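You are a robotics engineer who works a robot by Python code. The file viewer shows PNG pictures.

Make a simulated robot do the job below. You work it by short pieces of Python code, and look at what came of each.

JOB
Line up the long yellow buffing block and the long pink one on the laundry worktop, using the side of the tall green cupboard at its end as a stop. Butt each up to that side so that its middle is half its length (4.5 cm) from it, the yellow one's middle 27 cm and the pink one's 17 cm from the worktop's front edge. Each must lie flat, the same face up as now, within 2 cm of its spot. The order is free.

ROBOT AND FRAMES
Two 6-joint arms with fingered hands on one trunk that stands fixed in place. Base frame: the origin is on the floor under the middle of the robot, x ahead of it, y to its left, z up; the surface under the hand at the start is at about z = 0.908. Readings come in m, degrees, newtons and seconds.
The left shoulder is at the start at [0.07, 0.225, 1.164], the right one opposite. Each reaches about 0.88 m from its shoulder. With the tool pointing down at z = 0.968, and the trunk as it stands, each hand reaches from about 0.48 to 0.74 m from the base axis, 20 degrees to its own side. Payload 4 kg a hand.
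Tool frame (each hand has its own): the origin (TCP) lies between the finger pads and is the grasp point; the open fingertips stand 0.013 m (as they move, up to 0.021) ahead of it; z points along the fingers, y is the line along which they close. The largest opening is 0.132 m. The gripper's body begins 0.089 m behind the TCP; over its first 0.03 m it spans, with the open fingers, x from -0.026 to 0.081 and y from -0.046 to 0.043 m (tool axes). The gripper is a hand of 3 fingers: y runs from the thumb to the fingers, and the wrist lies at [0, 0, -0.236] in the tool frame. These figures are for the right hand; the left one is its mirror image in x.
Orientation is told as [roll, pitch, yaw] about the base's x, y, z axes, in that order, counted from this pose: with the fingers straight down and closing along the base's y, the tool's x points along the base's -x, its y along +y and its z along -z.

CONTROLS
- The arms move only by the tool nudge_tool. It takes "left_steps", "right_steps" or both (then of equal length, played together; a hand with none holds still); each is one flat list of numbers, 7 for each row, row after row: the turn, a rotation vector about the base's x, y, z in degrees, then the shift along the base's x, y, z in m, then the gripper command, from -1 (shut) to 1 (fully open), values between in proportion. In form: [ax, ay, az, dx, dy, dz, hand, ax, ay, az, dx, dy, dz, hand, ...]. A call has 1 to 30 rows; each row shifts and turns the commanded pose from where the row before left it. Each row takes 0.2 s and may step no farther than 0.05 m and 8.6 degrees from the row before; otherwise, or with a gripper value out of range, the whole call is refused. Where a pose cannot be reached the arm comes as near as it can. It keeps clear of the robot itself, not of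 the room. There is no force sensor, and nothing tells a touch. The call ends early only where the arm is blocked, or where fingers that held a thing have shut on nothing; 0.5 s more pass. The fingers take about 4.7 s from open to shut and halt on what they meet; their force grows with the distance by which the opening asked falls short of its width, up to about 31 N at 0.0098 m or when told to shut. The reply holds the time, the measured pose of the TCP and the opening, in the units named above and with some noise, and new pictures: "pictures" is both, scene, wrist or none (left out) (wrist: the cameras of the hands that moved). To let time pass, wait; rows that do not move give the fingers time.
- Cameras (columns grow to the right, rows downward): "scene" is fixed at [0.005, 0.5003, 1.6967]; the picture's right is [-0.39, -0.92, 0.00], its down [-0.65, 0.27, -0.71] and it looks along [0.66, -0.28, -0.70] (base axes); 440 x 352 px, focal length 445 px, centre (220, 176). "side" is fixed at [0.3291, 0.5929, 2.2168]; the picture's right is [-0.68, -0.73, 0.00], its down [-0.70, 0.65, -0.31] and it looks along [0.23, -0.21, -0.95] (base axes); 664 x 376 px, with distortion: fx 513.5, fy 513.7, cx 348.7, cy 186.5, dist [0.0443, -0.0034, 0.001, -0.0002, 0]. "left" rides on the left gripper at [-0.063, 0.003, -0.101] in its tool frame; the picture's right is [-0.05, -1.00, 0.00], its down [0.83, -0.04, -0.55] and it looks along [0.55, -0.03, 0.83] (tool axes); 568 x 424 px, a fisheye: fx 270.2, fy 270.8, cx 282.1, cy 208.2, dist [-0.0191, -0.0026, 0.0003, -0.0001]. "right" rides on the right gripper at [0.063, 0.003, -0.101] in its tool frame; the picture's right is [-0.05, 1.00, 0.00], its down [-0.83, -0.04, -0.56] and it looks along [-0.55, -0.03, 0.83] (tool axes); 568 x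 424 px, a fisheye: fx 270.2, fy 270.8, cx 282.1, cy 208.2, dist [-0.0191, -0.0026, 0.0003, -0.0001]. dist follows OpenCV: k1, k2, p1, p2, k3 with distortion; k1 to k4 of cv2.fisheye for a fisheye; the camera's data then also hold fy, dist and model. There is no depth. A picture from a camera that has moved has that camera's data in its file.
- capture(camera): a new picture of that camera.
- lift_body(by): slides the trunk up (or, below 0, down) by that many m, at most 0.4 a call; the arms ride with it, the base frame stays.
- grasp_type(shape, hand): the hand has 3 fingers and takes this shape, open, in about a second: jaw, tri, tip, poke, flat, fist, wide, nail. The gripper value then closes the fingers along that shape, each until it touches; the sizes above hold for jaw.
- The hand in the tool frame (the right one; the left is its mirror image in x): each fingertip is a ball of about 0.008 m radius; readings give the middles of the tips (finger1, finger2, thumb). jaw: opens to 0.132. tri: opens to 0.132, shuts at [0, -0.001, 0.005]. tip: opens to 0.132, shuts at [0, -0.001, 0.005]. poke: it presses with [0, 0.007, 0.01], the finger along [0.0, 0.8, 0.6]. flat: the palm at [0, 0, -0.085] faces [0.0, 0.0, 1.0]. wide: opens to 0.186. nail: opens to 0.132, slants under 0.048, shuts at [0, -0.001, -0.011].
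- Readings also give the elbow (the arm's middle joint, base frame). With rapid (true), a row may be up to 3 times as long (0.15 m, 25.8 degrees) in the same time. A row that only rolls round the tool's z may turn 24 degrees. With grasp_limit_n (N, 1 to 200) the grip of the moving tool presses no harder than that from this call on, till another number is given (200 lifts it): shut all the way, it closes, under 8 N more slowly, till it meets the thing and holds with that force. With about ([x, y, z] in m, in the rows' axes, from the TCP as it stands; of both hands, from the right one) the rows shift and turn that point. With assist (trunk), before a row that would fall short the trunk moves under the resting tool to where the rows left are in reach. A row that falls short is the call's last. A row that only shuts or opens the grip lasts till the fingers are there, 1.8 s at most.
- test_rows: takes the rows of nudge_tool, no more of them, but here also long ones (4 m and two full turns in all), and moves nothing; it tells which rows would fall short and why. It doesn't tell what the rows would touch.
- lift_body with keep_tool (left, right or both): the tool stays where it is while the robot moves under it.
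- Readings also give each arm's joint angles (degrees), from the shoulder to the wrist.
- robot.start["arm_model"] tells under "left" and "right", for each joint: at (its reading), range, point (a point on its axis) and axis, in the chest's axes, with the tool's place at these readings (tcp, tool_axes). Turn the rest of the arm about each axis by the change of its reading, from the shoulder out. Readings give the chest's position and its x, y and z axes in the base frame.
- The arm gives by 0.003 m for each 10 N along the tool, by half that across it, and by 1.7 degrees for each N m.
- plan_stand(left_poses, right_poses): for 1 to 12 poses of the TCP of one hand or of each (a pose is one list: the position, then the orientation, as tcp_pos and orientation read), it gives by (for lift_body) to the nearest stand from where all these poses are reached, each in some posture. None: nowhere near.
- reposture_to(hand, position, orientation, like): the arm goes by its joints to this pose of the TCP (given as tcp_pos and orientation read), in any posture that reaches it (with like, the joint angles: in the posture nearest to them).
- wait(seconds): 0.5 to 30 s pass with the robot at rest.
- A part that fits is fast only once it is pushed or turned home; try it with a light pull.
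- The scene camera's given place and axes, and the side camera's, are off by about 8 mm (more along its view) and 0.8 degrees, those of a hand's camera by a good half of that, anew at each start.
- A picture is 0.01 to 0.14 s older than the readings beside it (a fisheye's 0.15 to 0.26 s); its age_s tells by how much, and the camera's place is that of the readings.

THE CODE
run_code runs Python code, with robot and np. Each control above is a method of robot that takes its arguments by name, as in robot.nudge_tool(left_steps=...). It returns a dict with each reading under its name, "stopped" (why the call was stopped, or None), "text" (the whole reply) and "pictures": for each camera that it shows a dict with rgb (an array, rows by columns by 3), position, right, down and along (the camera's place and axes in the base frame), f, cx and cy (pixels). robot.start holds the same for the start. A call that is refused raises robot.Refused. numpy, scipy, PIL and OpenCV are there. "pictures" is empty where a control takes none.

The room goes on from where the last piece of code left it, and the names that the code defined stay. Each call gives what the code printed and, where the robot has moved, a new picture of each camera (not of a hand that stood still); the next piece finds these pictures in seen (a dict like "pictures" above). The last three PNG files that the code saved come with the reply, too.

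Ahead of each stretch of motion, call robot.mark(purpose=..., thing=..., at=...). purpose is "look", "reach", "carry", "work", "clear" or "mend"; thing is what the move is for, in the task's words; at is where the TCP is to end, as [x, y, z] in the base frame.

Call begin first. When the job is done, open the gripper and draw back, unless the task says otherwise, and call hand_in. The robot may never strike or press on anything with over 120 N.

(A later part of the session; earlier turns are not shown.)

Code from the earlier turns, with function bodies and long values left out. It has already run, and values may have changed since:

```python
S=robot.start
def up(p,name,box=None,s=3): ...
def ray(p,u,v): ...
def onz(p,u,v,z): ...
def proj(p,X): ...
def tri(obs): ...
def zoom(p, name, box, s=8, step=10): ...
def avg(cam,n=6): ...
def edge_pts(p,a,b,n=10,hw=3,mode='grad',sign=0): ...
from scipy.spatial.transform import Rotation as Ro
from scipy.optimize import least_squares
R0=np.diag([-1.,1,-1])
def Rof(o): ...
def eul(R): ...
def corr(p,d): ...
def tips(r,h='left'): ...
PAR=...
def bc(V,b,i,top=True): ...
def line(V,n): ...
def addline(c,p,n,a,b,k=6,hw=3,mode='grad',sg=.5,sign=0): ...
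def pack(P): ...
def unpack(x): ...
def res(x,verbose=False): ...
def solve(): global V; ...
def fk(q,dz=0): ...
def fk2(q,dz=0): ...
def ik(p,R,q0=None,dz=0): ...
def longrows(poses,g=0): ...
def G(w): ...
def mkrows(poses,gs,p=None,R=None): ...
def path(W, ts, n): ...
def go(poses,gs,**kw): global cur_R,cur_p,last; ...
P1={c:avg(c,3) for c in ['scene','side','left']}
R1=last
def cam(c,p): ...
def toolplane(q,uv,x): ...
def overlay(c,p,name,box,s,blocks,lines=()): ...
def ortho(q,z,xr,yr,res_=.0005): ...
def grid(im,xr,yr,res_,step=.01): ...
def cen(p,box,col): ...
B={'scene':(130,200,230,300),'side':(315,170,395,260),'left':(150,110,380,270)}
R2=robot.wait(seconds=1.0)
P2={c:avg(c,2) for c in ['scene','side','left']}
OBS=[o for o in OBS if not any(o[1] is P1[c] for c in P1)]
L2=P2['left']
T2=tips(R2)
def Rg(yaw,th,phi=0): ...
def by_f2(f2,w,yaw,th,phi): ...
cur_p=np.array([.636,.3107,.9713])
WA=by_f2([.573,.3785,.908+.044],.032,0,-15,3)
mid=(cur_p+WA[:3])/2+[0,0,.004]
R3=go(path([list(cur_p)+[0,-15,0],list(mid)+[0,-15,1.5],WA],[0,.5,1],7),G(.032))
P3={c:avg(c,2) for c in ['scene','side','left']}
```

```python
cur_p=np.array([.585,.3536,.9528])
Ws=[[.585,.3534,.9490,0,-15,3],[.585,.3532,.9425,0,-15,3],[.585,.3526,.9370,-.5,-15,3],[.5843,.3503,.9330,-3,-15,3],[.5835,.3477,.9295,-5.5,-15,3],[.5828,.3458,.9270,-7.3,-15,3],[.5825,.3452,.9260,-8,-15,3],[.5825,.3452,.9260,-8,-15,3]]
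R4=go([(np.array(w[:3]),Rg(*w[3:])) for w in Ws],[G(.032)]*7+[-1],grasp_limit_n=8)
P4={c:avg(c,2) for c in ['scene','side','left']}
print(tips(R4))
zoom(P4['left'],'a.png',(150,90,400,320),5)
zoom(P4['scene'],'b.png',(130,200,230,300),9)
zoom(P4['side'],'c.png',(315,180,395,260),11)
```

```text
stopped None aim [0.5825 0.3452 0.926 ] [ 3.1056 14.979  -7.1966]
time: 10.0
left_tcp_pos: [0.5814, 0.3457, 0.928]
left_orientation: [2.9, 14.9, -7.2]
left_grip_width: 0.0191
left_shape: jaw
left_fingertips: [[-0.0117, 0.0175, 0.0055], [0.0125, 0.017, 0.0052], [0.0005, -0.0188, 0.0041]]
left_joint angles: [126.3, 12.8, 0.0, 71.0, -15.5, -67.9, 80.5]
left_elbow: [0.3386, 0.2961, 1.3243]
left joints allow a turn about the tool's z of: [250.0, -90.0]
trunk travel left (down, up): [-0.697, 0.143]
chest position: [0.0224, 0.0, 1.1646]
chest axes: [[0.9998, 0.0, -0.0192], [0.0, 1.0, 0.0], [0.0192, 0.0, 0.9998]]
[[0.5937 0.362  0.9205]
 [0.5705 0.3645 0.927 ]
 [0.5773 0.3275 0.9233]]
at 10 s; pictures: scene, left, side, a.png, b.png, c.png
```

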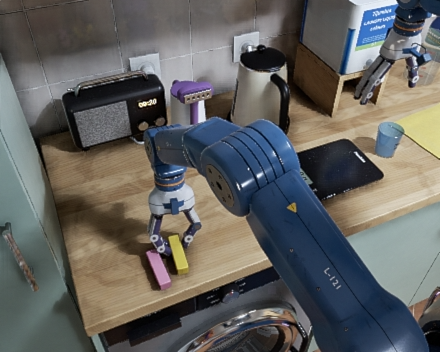

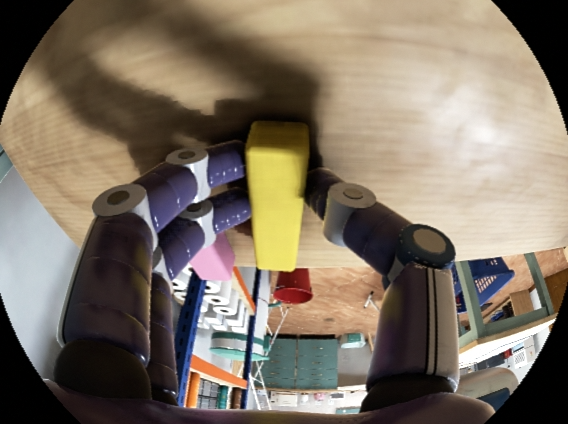

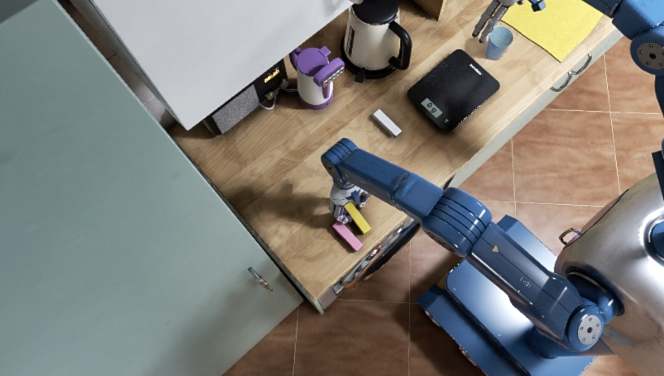

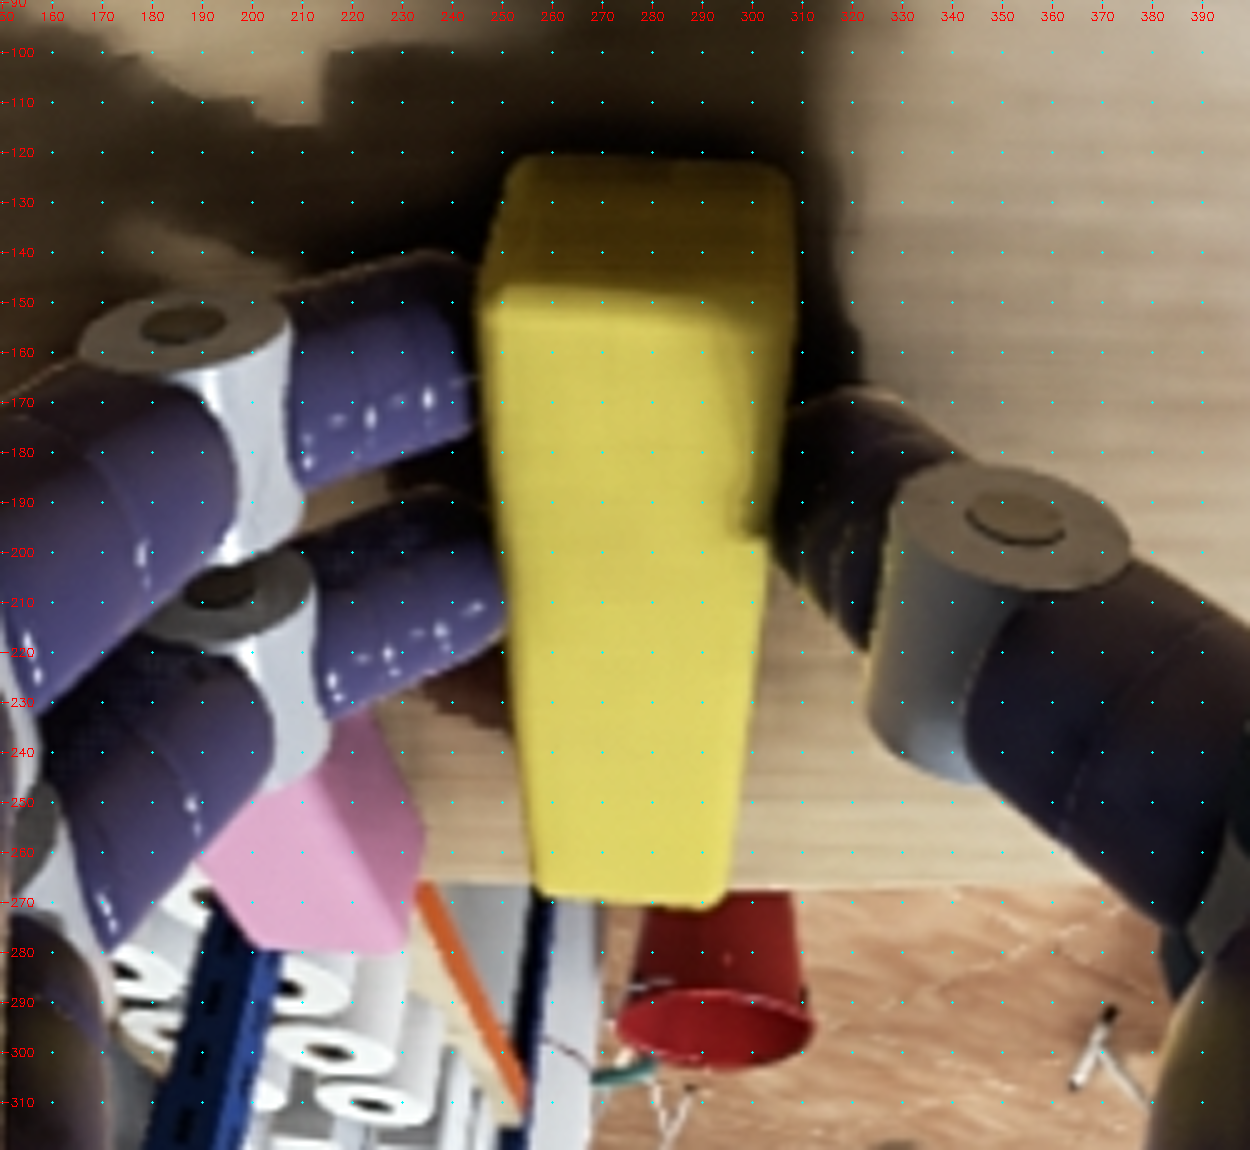

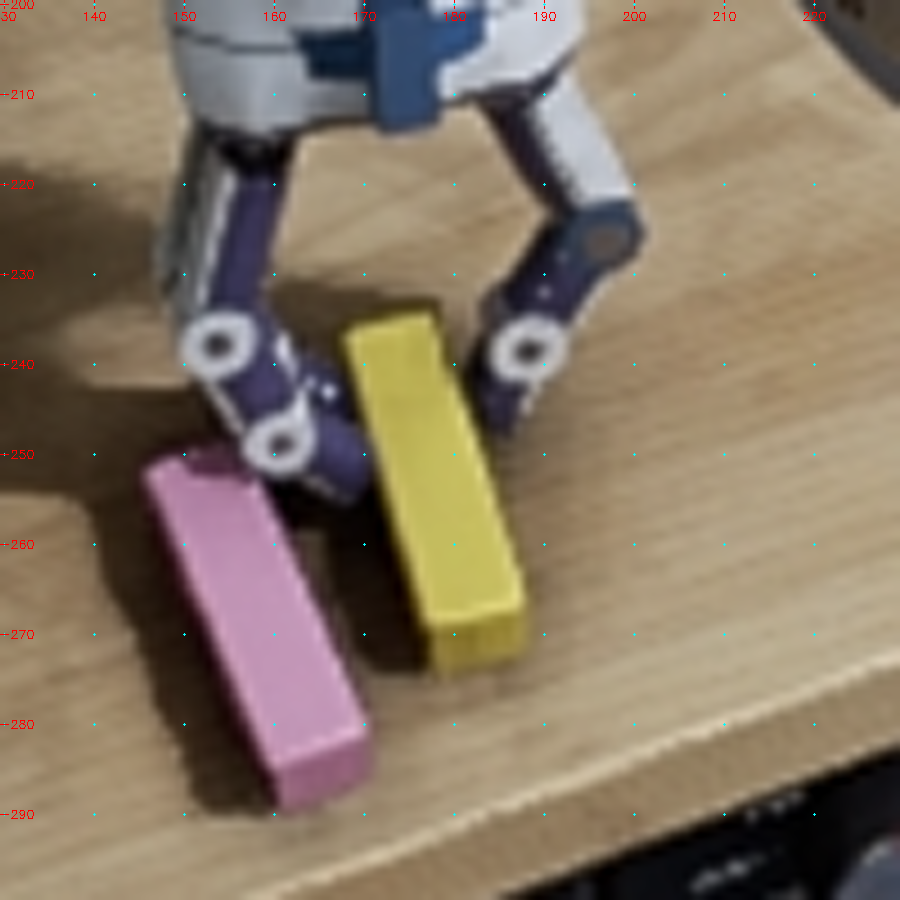

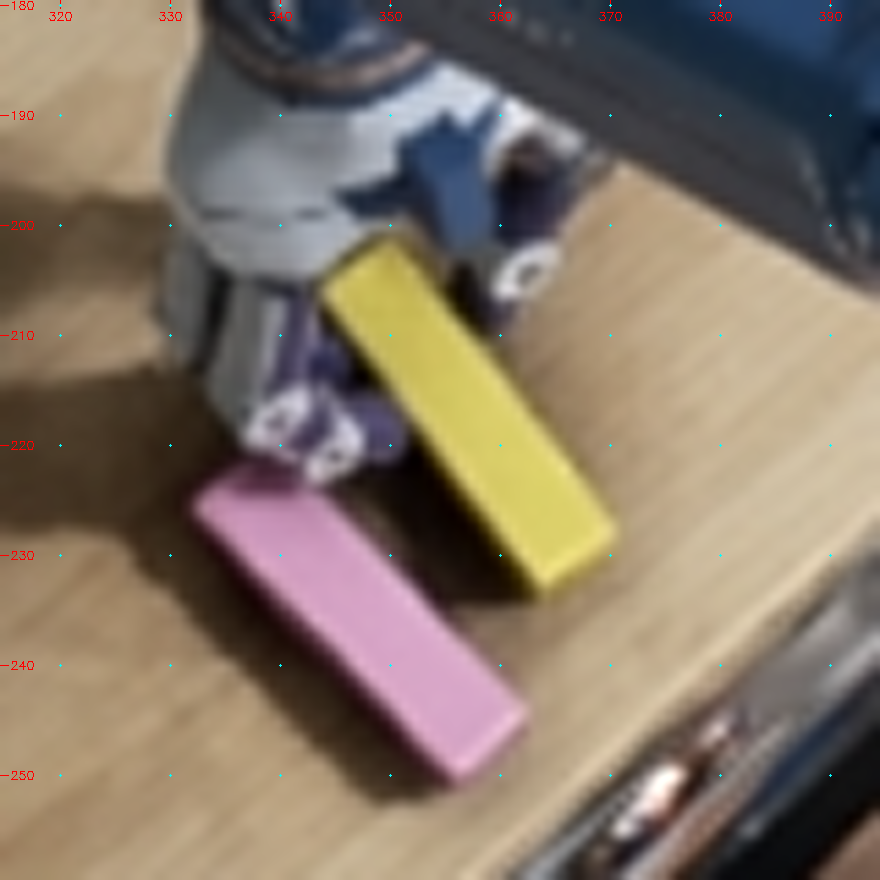

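```python
def sil_res(q,uvs,c,Rb,dims,rr):
    o=Rb.T@(q['position']-c);D=np.array([ray(q,*uv) for uv in uvs])@Rb
    hs=np.array(dims)/2-rr;t0=-(D@o)
    lo,hi=t0-.07,t0+.07
    def sdf(t):
        a=np.abs(o+D*t[:,None])-hs;return np.linalg.norm(np.maximum(a,0),axis=1)+np.minimum(a.max(1),0)-rr
    for _ in range(45):
        m1=lo+(hi-lo)/3;m2=hi-(hi-lo)/3;k=sdf(m1)<sdf(m2);hi=np.where(k,m2,hi);lo=np.where(k,lo,m1)
    return sdf(lo)/lo*q['f']
def segs(p,L,hw=3): return np.vstack([edge_pts(p,a,b,n,hw) for a,b,n in L])
def tcp_from_cam(p):
    # tool pose from the nominal camera pose of the picture
    Bc=np.array([p['right'],p['down'],p['along']]).T;R=Bc@MB.T;R=Ro.from_matrix(R).as_matrix();return p['position']-R@MP,R
pairs=[(S,S['pictures']['left']),(R1,P1['left']),(R2,P2['left']),(R3,P3['left']),(R4,P4['left'])]
MB=Ro.from_matrix([Rof(r['left_orientation']).T@np.array([p['right'],p['down'],p['along']]).T for r,p in pairs]).mean().as_matrix()
mp=np.array([Rof(r['left_orientation']).T@(p['position']-r['left_tcp_pos']) for r,p in pairs]);MP=mp.mean(0);print(mp)
for r,p in pairs: a,b=tcp_from_cam(p);print(a,eul(b),r['left_tcp_pos'])
U4=segs(P4['left'],[((258,120.6),(300,122),5),((246,160),(256.5,260),8),((307,165),(295.5,262),8),((262,269.3),(290,271.3),4),((309,130),(309.2,148),2),((250,128),(246.5,143),2)])
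U3=segs(P3['left'],[((262,99.5),(297,101),5),((251,125),(257,230),8),((302,128),(292,232),8),((261,236.5),(288,238.3),4)])
for nm,p,U in (('3',P3['left'],U3),('4',P4['left'],U4)):
    q=cam('left',p)
    def f(x): return np.r_[sil_res(q,U,np.array([x[0],x[1],x[5]+x[4]/2]),Ro.from_euler('z',x[2]).as_matrix(),[.09,x[3],x[4]],.0025)/.4,(x[5]-.908)/.003,(x[4]-x[3])/.002]
    s=least_squares(f,[.561,.35,-.1,.023,.023,.908],x_scale=.01,loss='soft_l1',diff_step=1e-5);print(nm,s.x,np.degrees(s.x[2]),np.sqrt(np.mean(s.fun**2)))
YB=s.x
```

```text
[[-0.0624  0.002  -0.1009]
 [-0.0621  0.0023 -0.1015]
 [-0.0614  0.0022 -0.1009]
 [-0.0609  0.0028 -0.1003]
 [-0.0618  0.0015 -0.1001]]
[0.6643 0.2254 1.1146] [-0.0566 -0.4384 -0.0793] [0.6637, 0.2257, 1.1144]
[0.636  0.3108 0.9714] [ 0.061  14.8704 -0.0557] [0.6354, 0.3107, 0.9708]
[0.6364 0.3107 0.9715] [ 0.0655 14.836  -0.0689] [0.6366, 0.3106, 0.9714]
[0.5837 0.3539 0.9529] [ 3.0986 15.0593  0.9968] [0.5845, 0.3532, 0.9531]
[0.5811 0.3451 0.9275] [ 2.8261 14.9774 -7.292 ] [0.5814, 0.3457, 0.928]
3 [0.5588 0.355  0.0184 0.0237 0.0228 0.9069] 1.0530854734648107 2.081900539601661
4 [ 0.5618  0.3463 -0.1099  0.023   0.0199  0.9122] -6.298653402242536 0.9524208615150282
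at 10 s; pictures: none, as the robot has not moved
```

```python
DIM=[.09,.0232,.0228]
def fit6(views,x0,prior=None,dims=None):
    dims=dims or DIM
    def f(x):
        Rb=Ro.from_euler('xyz',x[3:6]).as_matrix()
        r=[sil_res(q,U,x[:3],Rb,dims,.0025)/sg for q,U,sg in views]
        if prior is not None: r.append((x-x0)/prior)
        return np.concatenate(r)
    s=least_squares(f,np.array(x0,float),x_scale=[.01]*3+[.2]*3,loss='soft_l1',jac=lambda x:np.array([(f(x+d)-f(x-d))/2e-5 for d in np.eye(6)*1e-5]).T)
    sd=np.sqrt(np.diag(np.linalg.inv(s.jac.T@s.jac)))
    print('fit',s.x[:3],np.degrees(s.x[3:]),'sd',sd[:3],np.degrees(sd[3:]),'rms',np.sqrt(np.mean(s.fun**2)),'med',np.median(np.abs(s.fun)));return s.x
x=fit6([(cam('left',P3['left']),U3,.4)],[.56,.355,.9194,0,0,0],np.array([1,1,.003,.002,.002,1]))
x=fit6([(cam('left',P4['left']),U4,.4)],[.56,.348,.9194,0,0,-.11],np.array([1,1,.002,.04,.03,1]))
pt,Rt=tcp_from_cam(P4['left'])
HB_p=Rt.T@(x[:3]-pt);HB_R=Rt.T@Ro.from_euler('xyz',x[3:]).as_matrix()
def blk(p,R):
    c=np.array(p)+R@HB_p;Rb=R@HB_R;hs=np.array(DIM)/2-.0025
    K=np.array([c+Rb@(hs*[a,b,d]) for a in(-1,1) for b in(-1,1) for d in(-1,1)])
    print('block',c,Ro.from_matrix(Rb).as_euler('xyz',degrees=True),'lowest wall end/other',K[:4,2].min()-.0025,K[4:,2].min()-.0025,'ymax',K[:,1].max()+.0025)
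    return c,Rb
blk([.745,.514,.931],Rg(-91,-15,20))
cur_p,cur_R=pt,Rt
W=[list(cur_p)+[-8.05,-15,2.75],[.588,.340,.962,-10,-15,3],[.675,.385,.985,-52,-15,12],[.735,.455,.960,-85,-15,19],[.745,.493,.942,-91,-15,20]]
PP=path(W,[0,.16,.52,.85,1],22)
print(robot.test_rows(left_steps=mkrows(PP+[(np.array([.745,.505,.931]),Rg(-91,-15,20)),(np.array([.745,.518,.931]),Rg(-91,-15,20))],-1))['text'])
rr_=np.array(mkrows(PP,-1)).reshape(-1,7);print(np.linalg.norm(rr_[:,:3],axis=1).max(),np.linalg.norm(rr_[:,3:6],axis=1).max())
for p,R in PP[:8]+PP[-3:]: blk(p,R)
```

```text
fit [0.5591 0.355  0.9189] [ 0.011  -0.0606  1.236 ] sd [0.0003 0.0001 0.0005] [0.1152 0.1362 0.1801] rms 1.868019059325536 med 0.5845980139128099
fit [0.5601 0.3466 0.9202] [ 0.2231 -0.7687 -6.3545] sd [0.0003 0.0001 0.0003] [0.7344 0.3012 0.1759] rms 1.0746946754585582 med 0.5975813329925652
block [0.7461 0.535  0.9236] [ 17.4898  -1.2244 -89.6331] lowest wall end/other 0.9089860961802023 0.9108024091807051 ymax 0.5802299644532936
every row is in reach
left fingertips at the last pose, as now bent (base frame): [[0.764, 0.509, 0.929], [0.761, 0.532, 0.935], [0.727, 0.521, 0.921]]
9.29549654693309 0.021150916766928794
block [0.5602 0.3454 0.9244] [ 0.2464 -0.7642 -6.407 ] lowest wall end/other 0.9123710830404067 0.9135047100340102 ymax 0.36172828389508216
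block [0.5607 0.344  0.9308] [ 0.2627 -0.7646 -6.5381] lowest wall end/other 0.9187459667047805 0.9198802968936062 ymax 0.3604293559990523
block [0.5619 0.3428 0.9387] [ 0.3026 -0.7658 -6.8569] lowest wall end/other 0.9267265524511502 0.9278626094259018 ymax 0.35946695508285587
block [0.5639 0.3422 0.9472] [ 0.3745 -0.7679 -7.4222] lowest wall end/other 0.935167989479174 0.9363071492166793 ymax 0.35921576680170647
block [0.5668 0.3422 0.9542] [ 0.4812 -0.771  -8.2439] lowest wall end/other 0.9421742358171173 0.9433179961728342 ymax 0.3598157118022992
block [0.5722 0.3441 0.9594] [  0.8594  -0.782  -10.3111] lowest wall end/other 0.947254609186936 0.9484146544655954 ymax 0.3632862506159224
block [0.5831 0.35   0.9645] [  1.8456  -0.8104 -15.0541] lowest wall end/other 0.952184396339899 0.9533866634144924 ymax 0.37257103122206636
block [0.5987 0.3595 0.9692] [  3.3608  -0.8537 -22.1225] lowest wall end/other 0.9566587502487711 0.9579251815273232 ymax 0.3868092626174948
block [0.744  0.5034 0.9399] [ 17.3422  -1.2209 -88.5383] lowest wall end/other 0.9253161562555827 0.9271272434983301 ymax 0.5487315343117339
block [0.7454 0.5098 0.9367] [ 17.4459  -1.2234 -89.2567] lowest wall end/other 0.9221076268215465 0.9239223883921422 ymax 0.5550592077877341
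block [0.7461 0.514  0.9346] [ 17.4898  -1.2244 -89.6331] lowest wall end/other 0.9199860961802022 0.921802409180705 ymax 0.5592299644532935
at 10 s; pictures: scene, side
```

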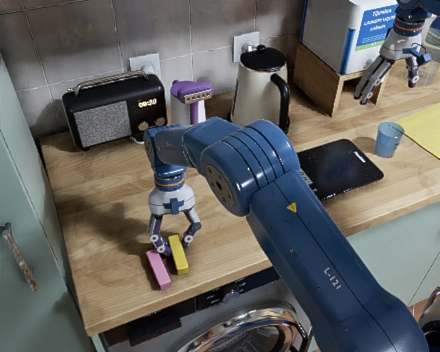

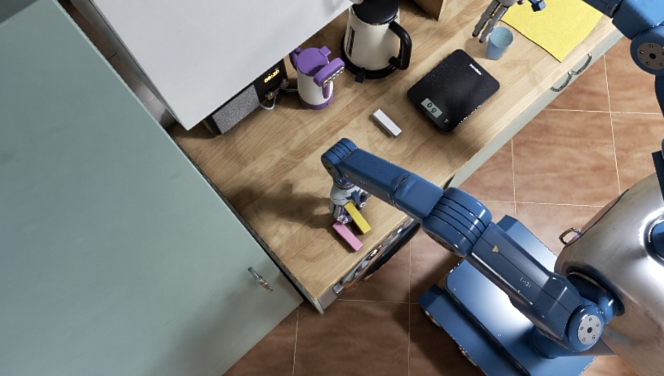

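```python
W=[list(cur_p)+[-8.05,-15,2.75],[.588,.340,.962,-12,-15,3.3],[.672,.385,.985,-49,-15.5,11.5],[.735,.455,.960,-83,-16,18.5],[.746,.493,.941,-91.2,-16,20]]
PP=path(W,[0,.16,.52,.85,1],22)
rr_=np.array(mkrows(PP,-1)).reshape(-1,7);print(np.linalg.norm(rr_[:,:3],axis=1).max())
robot.mark(purpose='carry',thing='long yellow buffing block',at=[.746,.515,.930])
R5=go(PP,-1)
P5={c:avg(c,2) for c in ['scene','side','left']}
pt,Rt=tcp_from_cam(P5['left']);print(pt,eul(Rt));blk(pt,Rt)
overlay('left',P5['left'],'a.png',(0,0,568,424),3,[],['front','end','gap','door'])
zoom(P5['left'],'b.png',(150,90,400,320),5)
zoom(P5['scene'],'c.png',(40,150,150,260),9)
```

```text
7.8200176765368505
stopped None aim [0.746 0.493 0.941] [ 20.7386  15.0116 -85.5988]
time: 15.5
left_tcp_pos: [0.7446, 0.4953, 0.9388]
left_orientation: [20.5, 14.4, -85.6]
left_grip_width: 0.0191
left_shape: jaw
left_fingertips: [[-0.0117, 0.0175, 0.0055], [0.0125, 0.017, 0.0052], [0.0005, -0.0188, 0.0041]]
left_joint angles: [115.0, 21.8, 0.0, 46.8, -22.6, -43.3, -6.6]
left_elbow: [0.3513, 0.3475, 1.263]
left joints allow a turn about the tool's z of: [160.0, -180.0]
trunk travel left (down, up): [-0.697, 0.143]
chest position: [0.0224, 0.0, 1.1647]
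chest axes: [[0.9998, 0.0, -0.0193], [0.0, 1.0, 0.0], [0.0193, 0.0, 0.9998]]
[0.7458 0.4936 0.9381] [ 20.5813  14.3636 -85.6771]
block [0.7468 0.5146 0.9308] [ 17.4069  -0.9418 -89.5287] lowest wall end/other 0.9164206083275377 0.9178177270978182 ymax 0.5597776368478206
at 15 s; pictures: scene, left, side, a.png, b.png, c.png
```

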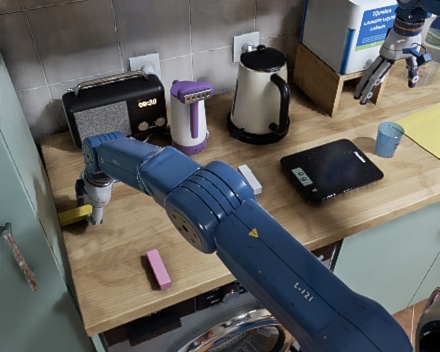

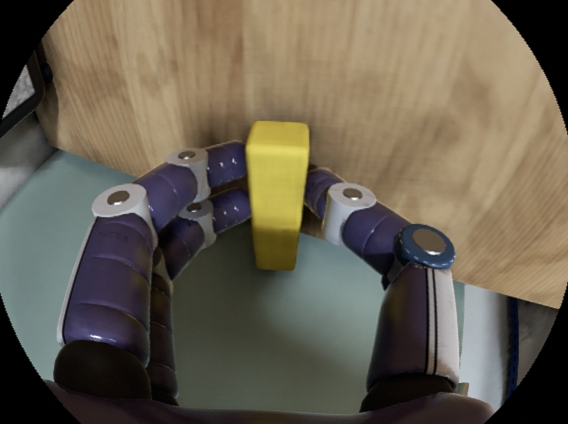

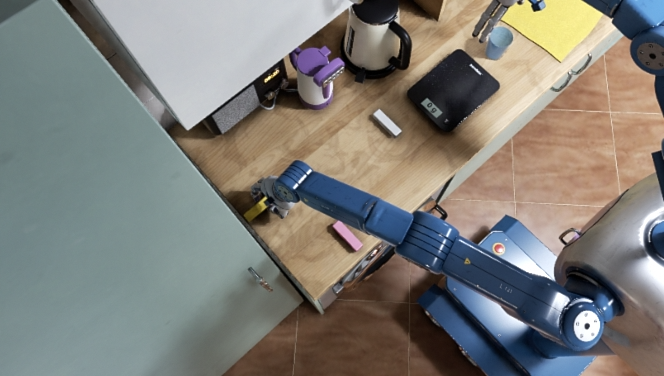

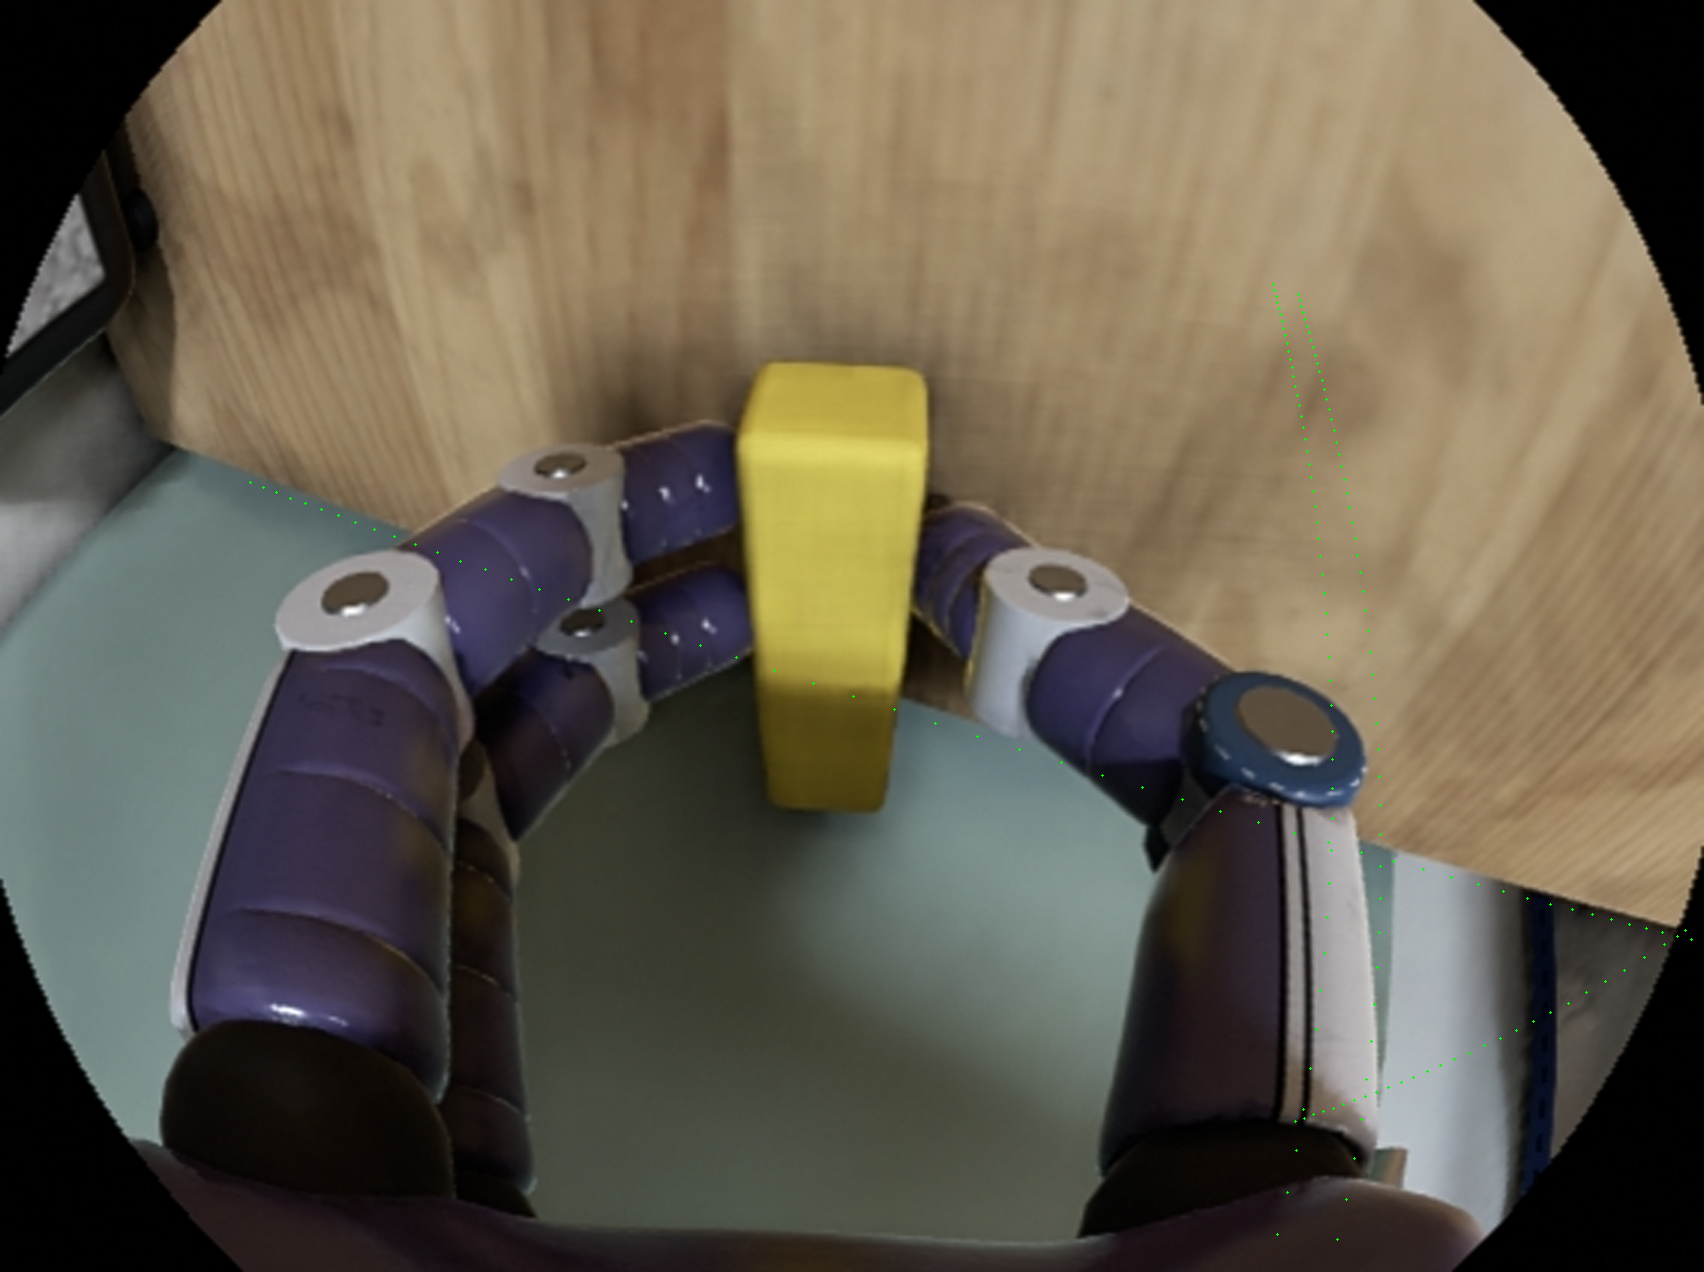

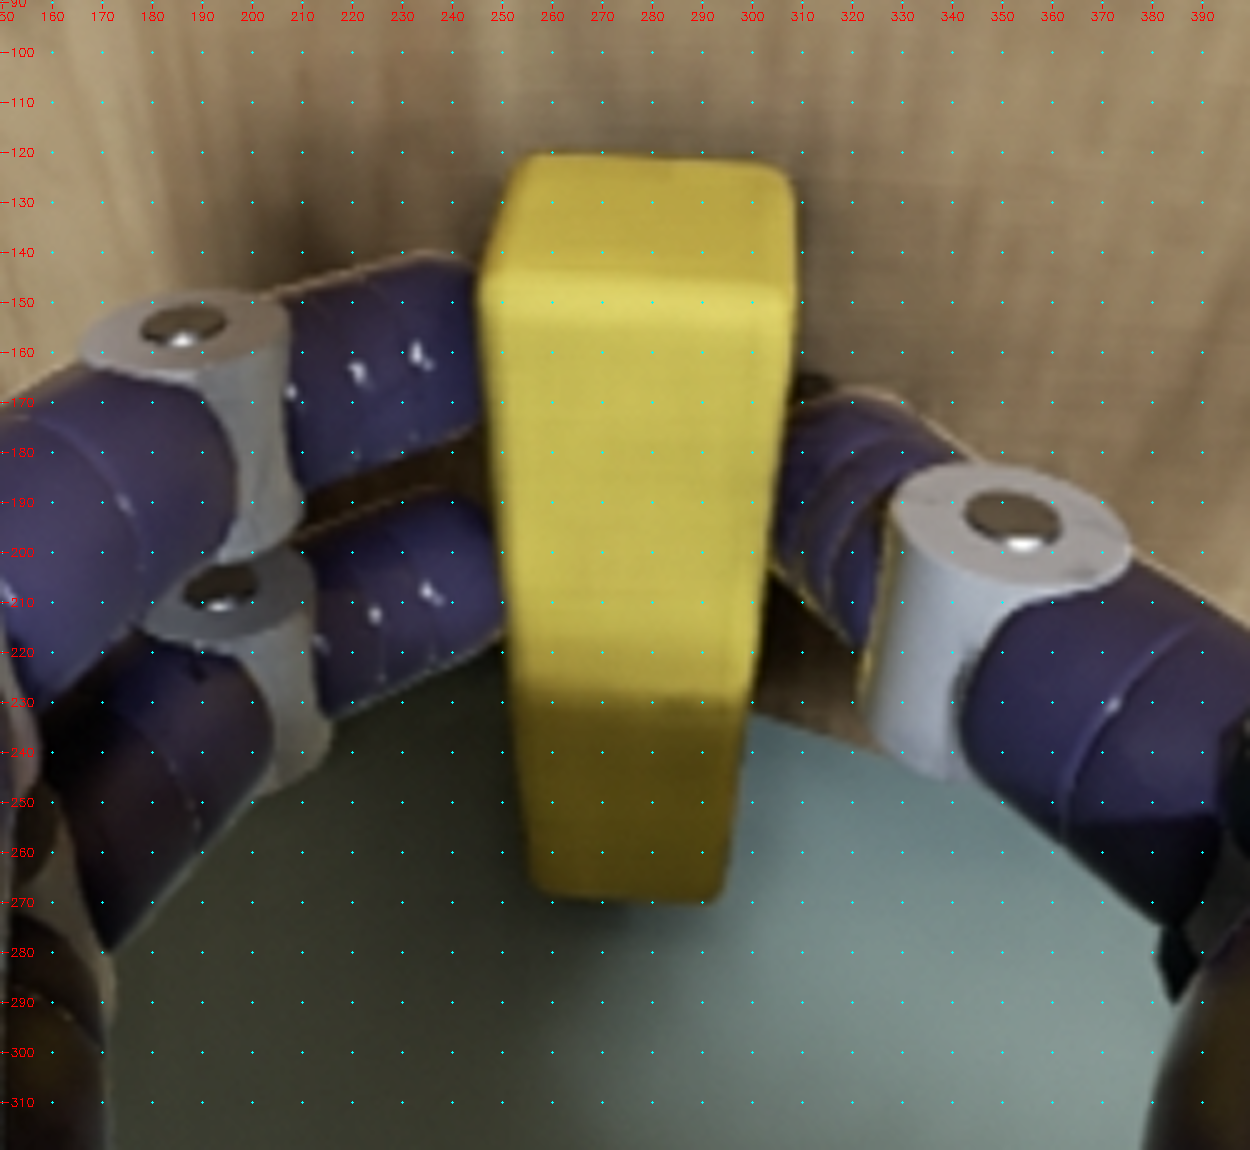

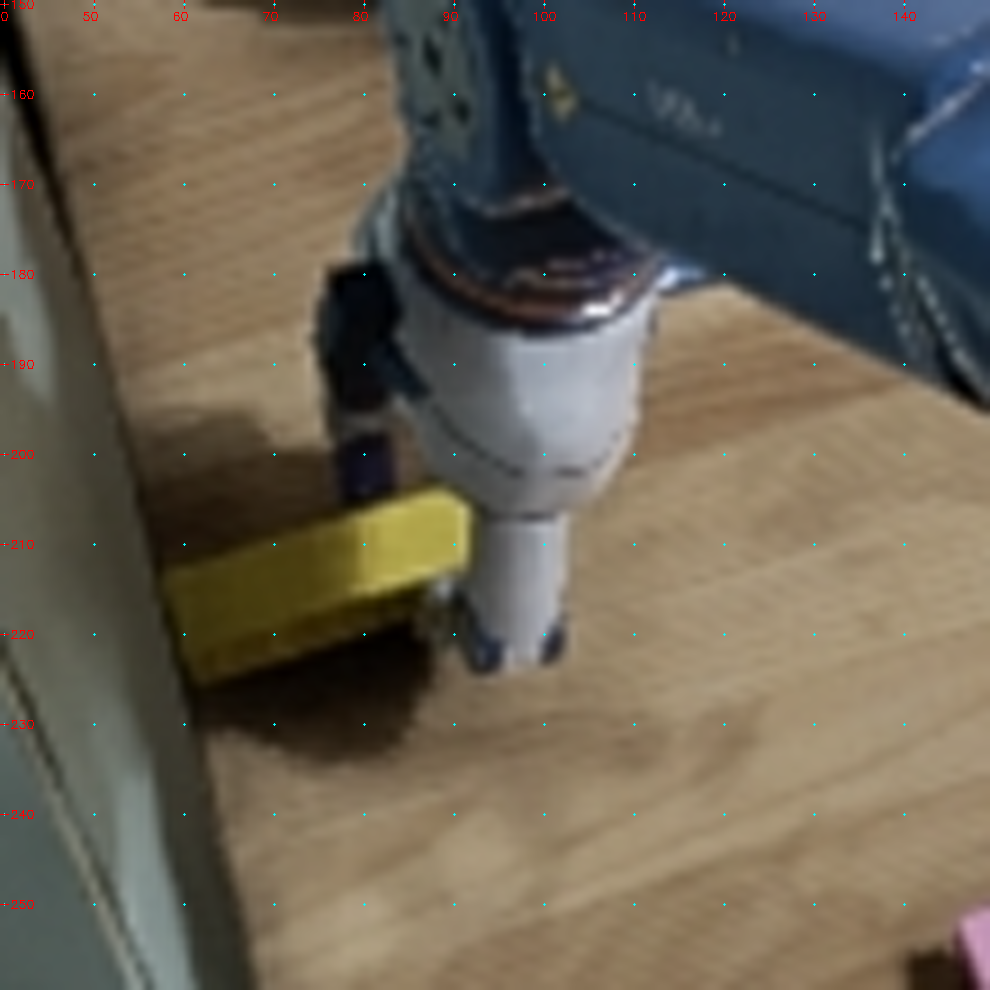

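```python
L5=P5['left'];L5['jit']='jit5';PAR['jit5']=np.zeros(6)
addline('left',L5,'end',(66,152),(128,174),4,4);addline('left',L5,'end',(305,233.5),(320,238.5),2,4);addline('left',L5,'end',(470,285),(553,307),5,4)
addline('left',L5,'door',(464.5,290),(460.5,355),5,3)
PAR['jit3']=np.zeros(6);P3['left']['jit']='jit3';L3=P3['left']
PAR['jit4']=np.zeros(6);P4['left']['jit']='jit4';L4=P4['left']
def autoline(p,n,t0,t1,k,hw=4,mode='grad',c='left'):
    q=cam(c,p) if p.get('jit') in V or 'jit' not in p else corr(p,V[c]);o,d=line(V,n)
    for t in np.linspace(t0,t1,k):
        a=proj(q,o+t*d);b=proj(q,o+(t+.002)*d);uv=edge_pts(p,a,b,1,hw,mode)[0];OBS.append((c,p,'line',n,uv,.5));print(n,a.round(1),(uv-a).round(1))
autoline(L4,'end',-.19,-.11,4,5);autoline(L3,'end',-.19,-.11,4,5)
addline('left',L4,'front',(315,267.5),(360,266.7),3);addline('left',L3,'front',(297,241.5),(345,245.5),3)
OBS.append(('left',L5,'line','front',(559,308.7),.7))
solve()
overlay('left',L5,'a.png',(400,230,568,424),6,[],['front','end','gap','door'])
overlay('side',P5['side'],'b.png',(210,160,330,320),7,[],['front','end','door'])
overlay('scene',P5['scene'],'c.png',(0,120,130,352),5,[],['front','end','gap'])
```

```text
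end [ 68.  235.6] [-0.2  0.2]
end [ 52.9 218.3] [-0.  0.]
end [ 37.4 199. ] [ 0.2 -0.1]
end [ 21.7 177.6] [-0.4  0.3]
end [ 65.1 196.6] [-0.  0.]
end [ 53.3 176.9] [ 0.4 -0.2]
end [ 41.3 155. ] [ 0.4 -0.2]
end [ 29.6 130.9] [ 1.2 -0.5]
  big left bc ('P0', 1, False) [155.5 161.3] [ 1.0262 -1.0234]
  big side line front [322.7 293.8] [-1.2597]
  big side line front [339.5 278.4] [-1.1475]
  big scene pt [0.6636 0.1505 1.1106] [244.  132.5] [-1.264  -2.4705]
  big left bc ('Y1', 2, False) [237.5 234. ] [-0.207  -1.4664]
  big left bc ('P0', 2, False) [197.6 243. ] [ 0.4861 -1.6176]
  big left bc ('W0', 3, False) [522.3 134. ] [-1.5844 -0.304 ]
  big left line door [458.5 354.9] [1.4971]
  big left line front [320.8 245.9] [-1.2279]
  big left line front [345.1 243.8] [2.5876]
scene [0.004  0.001  0.0101 0.012  0.0142 0.0189] +- [0.0031 0.0042 0.003  0.0041 0.0031 0.0032]
side [ 0.0021  0.0015  0.0172 -0.0003 -0.0006 -0.0068] +- [0.0037 0.0041 0.004  0.0032 0.0028 0.0032]
left [ 0.0018  0.0029  0.0046 -0.0028 -0.0005 -0.0025] +- [0.0005 0.0004 0.0005 0.0018 0.002  0.0018]
zt [0.9075] +- [0.0006]
wh [0.0224 0.0211] +- [0.0002 0.0004]
L [0.0882] +- [0.0003]
Y0 [ 0.6152  0.3103 -0.0029] +- [0.0005 0.0005 0.0051]
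P0 [ 0.5415  0.3963 -0.0086] +- [0.0007 0.0006 0.0052]
W0 [0.7002 0.1073 0.0041] +- [0.0006 0.0006 0.0063]
xf [0.4802] +- [0.001]
yaw [-0.0021] +- [0.0024]
ye [0.5619] +- [0.0011]
yw [0.5793] +- [0.0011]
xg [0.6182] +- [0.0009]
xd [0.6005] +- [0.0009]
rt [0.0079 0.0089] +- [0.0003 0.0003]
Y1 [0.5603 0.3556 0.0101] +- [0.0007 0.0005 0.0054]
jit1 [ 0.0005 -0.0006  0.0004 -0.0011 -0.0012  0.0006] +- [0.0004 0.0004 0.0004 0.0014 0.0012 0.001 ]
jit5 [-0.0006  0.0009  0.0001 -0.0025 -0.0019  0.0002] +- [0.0006 0.0006 0.0005 0.0023 0.0021 0.0012]
jit3 [-0.0001 -0.0002 -0.0001  0.0014 -0.0005 -0.0004] +- [0.0005 0.0004 0.0005 0.0018 0.0017 0.0019]
jit4 [ 0.     -0.0003  0.0001  0.0007  0.0002  0.0002] +- [0.0005 0.0004 0.0005 0.0017 0.0017 0.0018]
rms 0.8772409346305416
at 15 s; pictures: a.png, b.png, c.png
```

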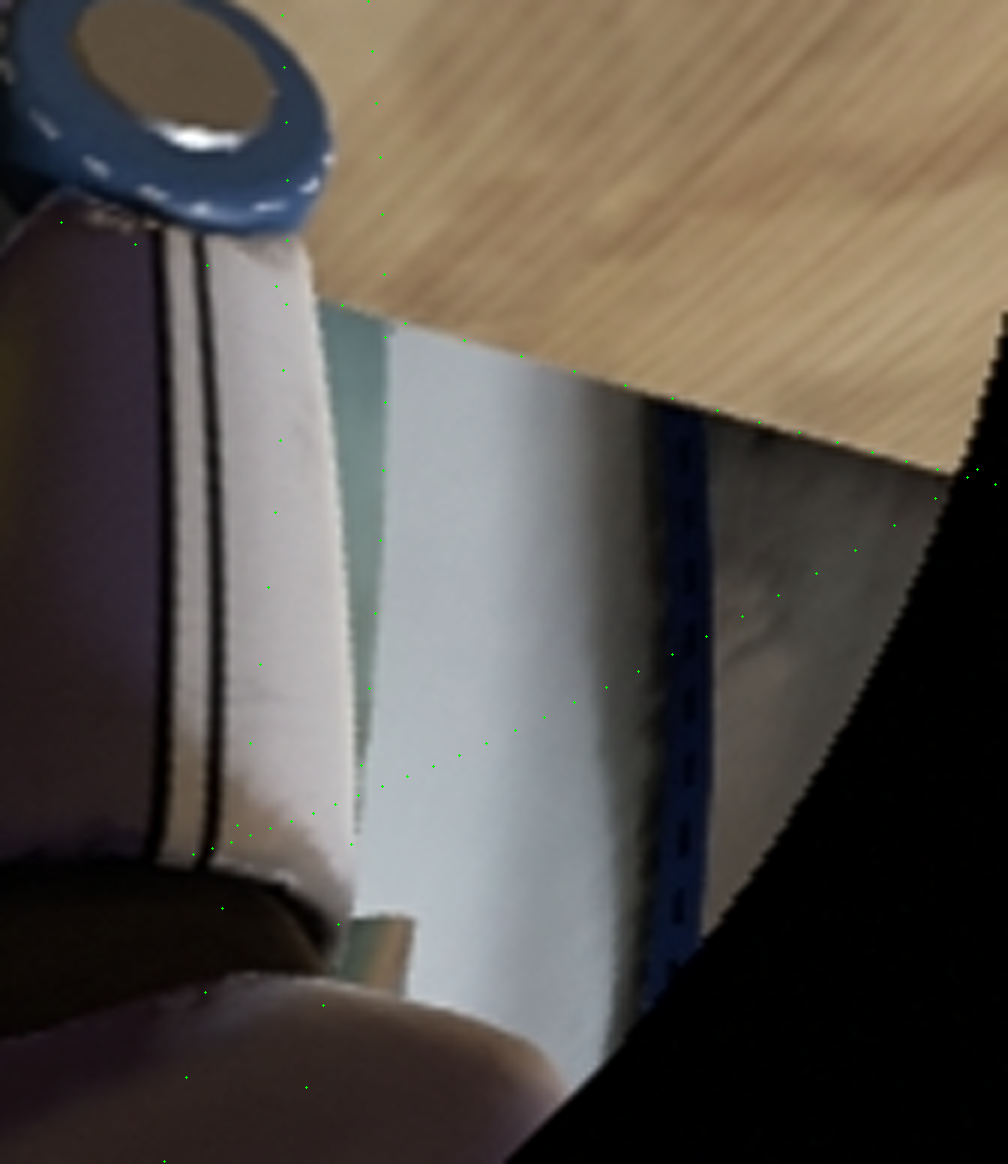

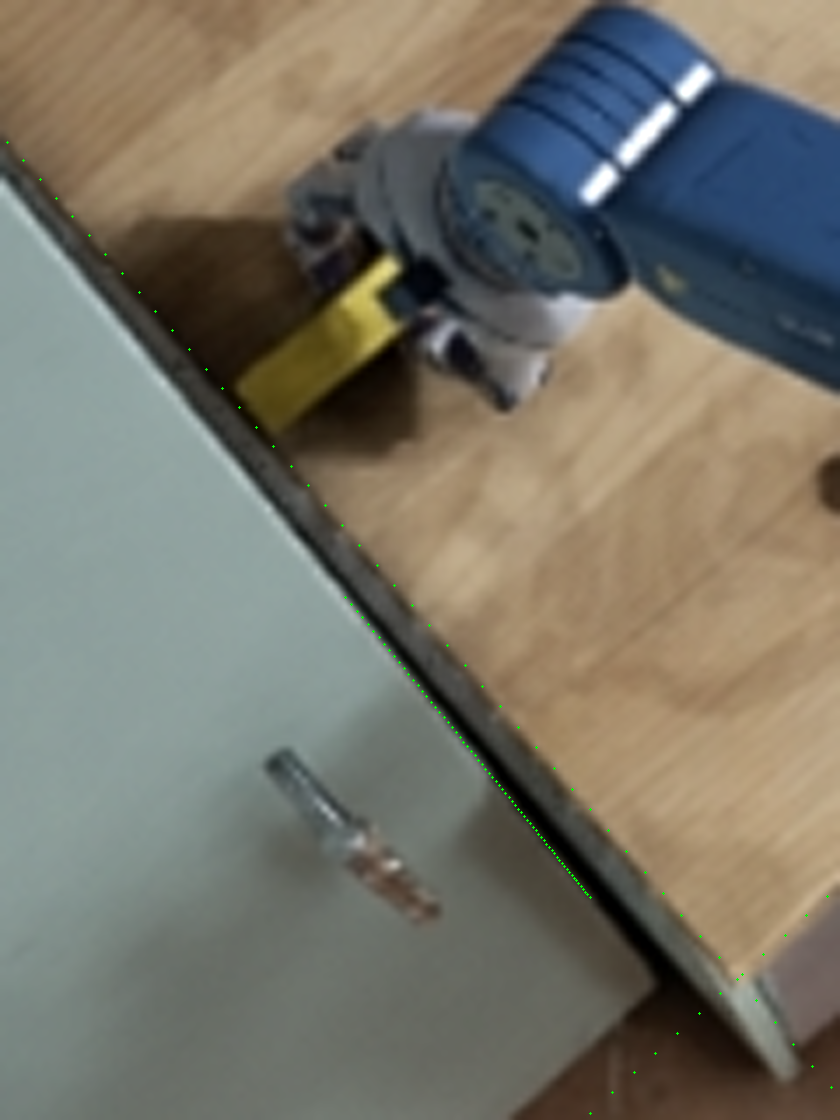

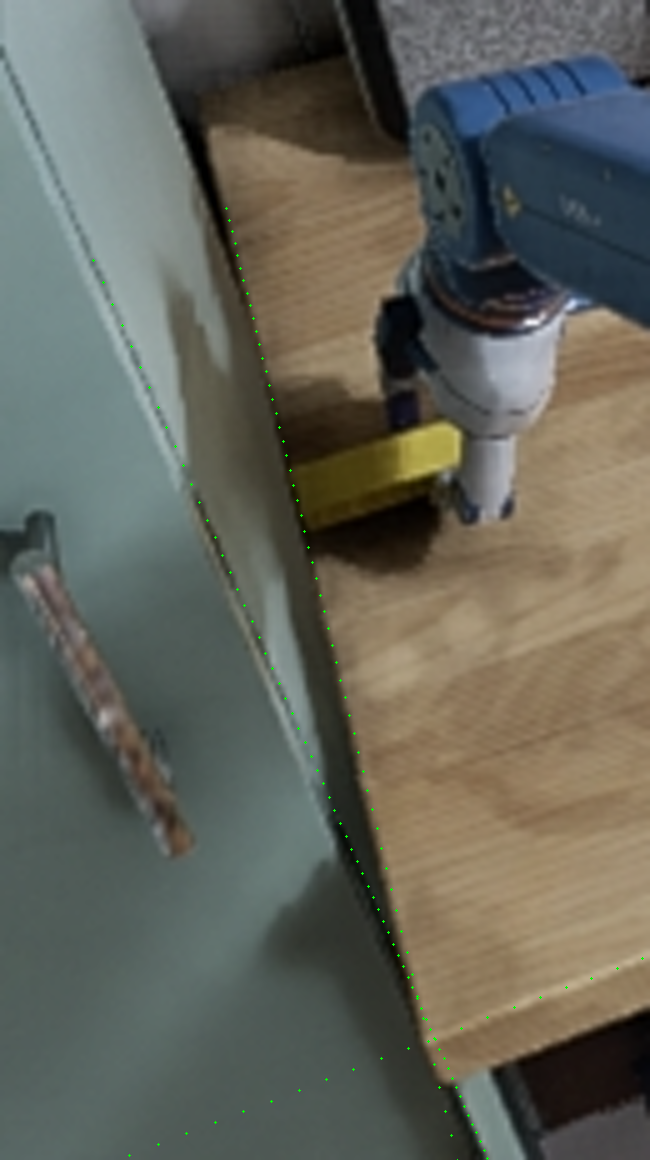

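```python
cur_p=np.array([.7456,.494,.9384])
dy=[.003,.008,.013,.017,.020,.0217,.0225];dz=[.002,.005,.007,.008,.0084,.0086,.0087]
PP=[(cur_p+[.0005*a/.0225,a,-b],Rg(-91.2-.3*b/.0087,-16-.7*b/.0087,20)) for a,b in zip(dy,dz)]
R6=go(PP,-1)
P6={c:avg(c,2) for c in ['scene','side','left']}
pt,Rt=tcp_from_cam(P6['left']);print(pt,eul(Rt));blk(pt,Rt);print(tips(R6))
zoom(P6['left'],'a.png',(150,90,400,320),5)
zoom(P6['scene'],'b.png',(30,170,130,260),9)
zoom(P6['side'],'c.png',(220,180,300,250),11)
```

```text
stopped None aim [0.7461 0.5165 0.9297] [ 20.8067  15.6661 -85.6413]
time: 17.2
left_tcp_pos: [0.7457, 0.5148, 0.933]
left_orientation: [20.5, 15.1, -85.9]
left_grip_width: 0.019
left_shape: jaw
left_fingertips: [[-0.0119, 0.0169, 0.0047], [0.0125, 0.017, 0.0052], [0.0005, -0.0188, 0.0041]]
left_joint angles: [112.1, 23.2, 0.0, 42.3, -21.1, -44.2, -10.0]
left_elbow: [0.3564, 0.3521, 1.2498]
left joints allow a turn about the tool's z of: [160.0, -180.0]
trunk travel left (down, up): [-0.697, 0.143]
chest position: [0.0216, -0.001, 1.1639]
chest axes: [[0.9998, 0.0, -0.0193], [0.0, 1.0, 0.0011], [0.0193, -0.0011, 0.9998]]
[0.7468 0.5142 0.9329] [ 20.4616  15.1325 -85.8193]
block [0.7479 0.5353 0.9259] [ 17.2401  -0.1824 -89.6389] lowest wall end/other 0.9120340429290936 0.9123045873148046 ymax 0.5803726941533076
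[[0.764  0.5042 0.9314]
 [0.7626 0.5278 0.9373]
 [0.7293 0.5168 0.9231]]
at 17 s; pictures: scene, left, side, a.png, b.png, c.png
```

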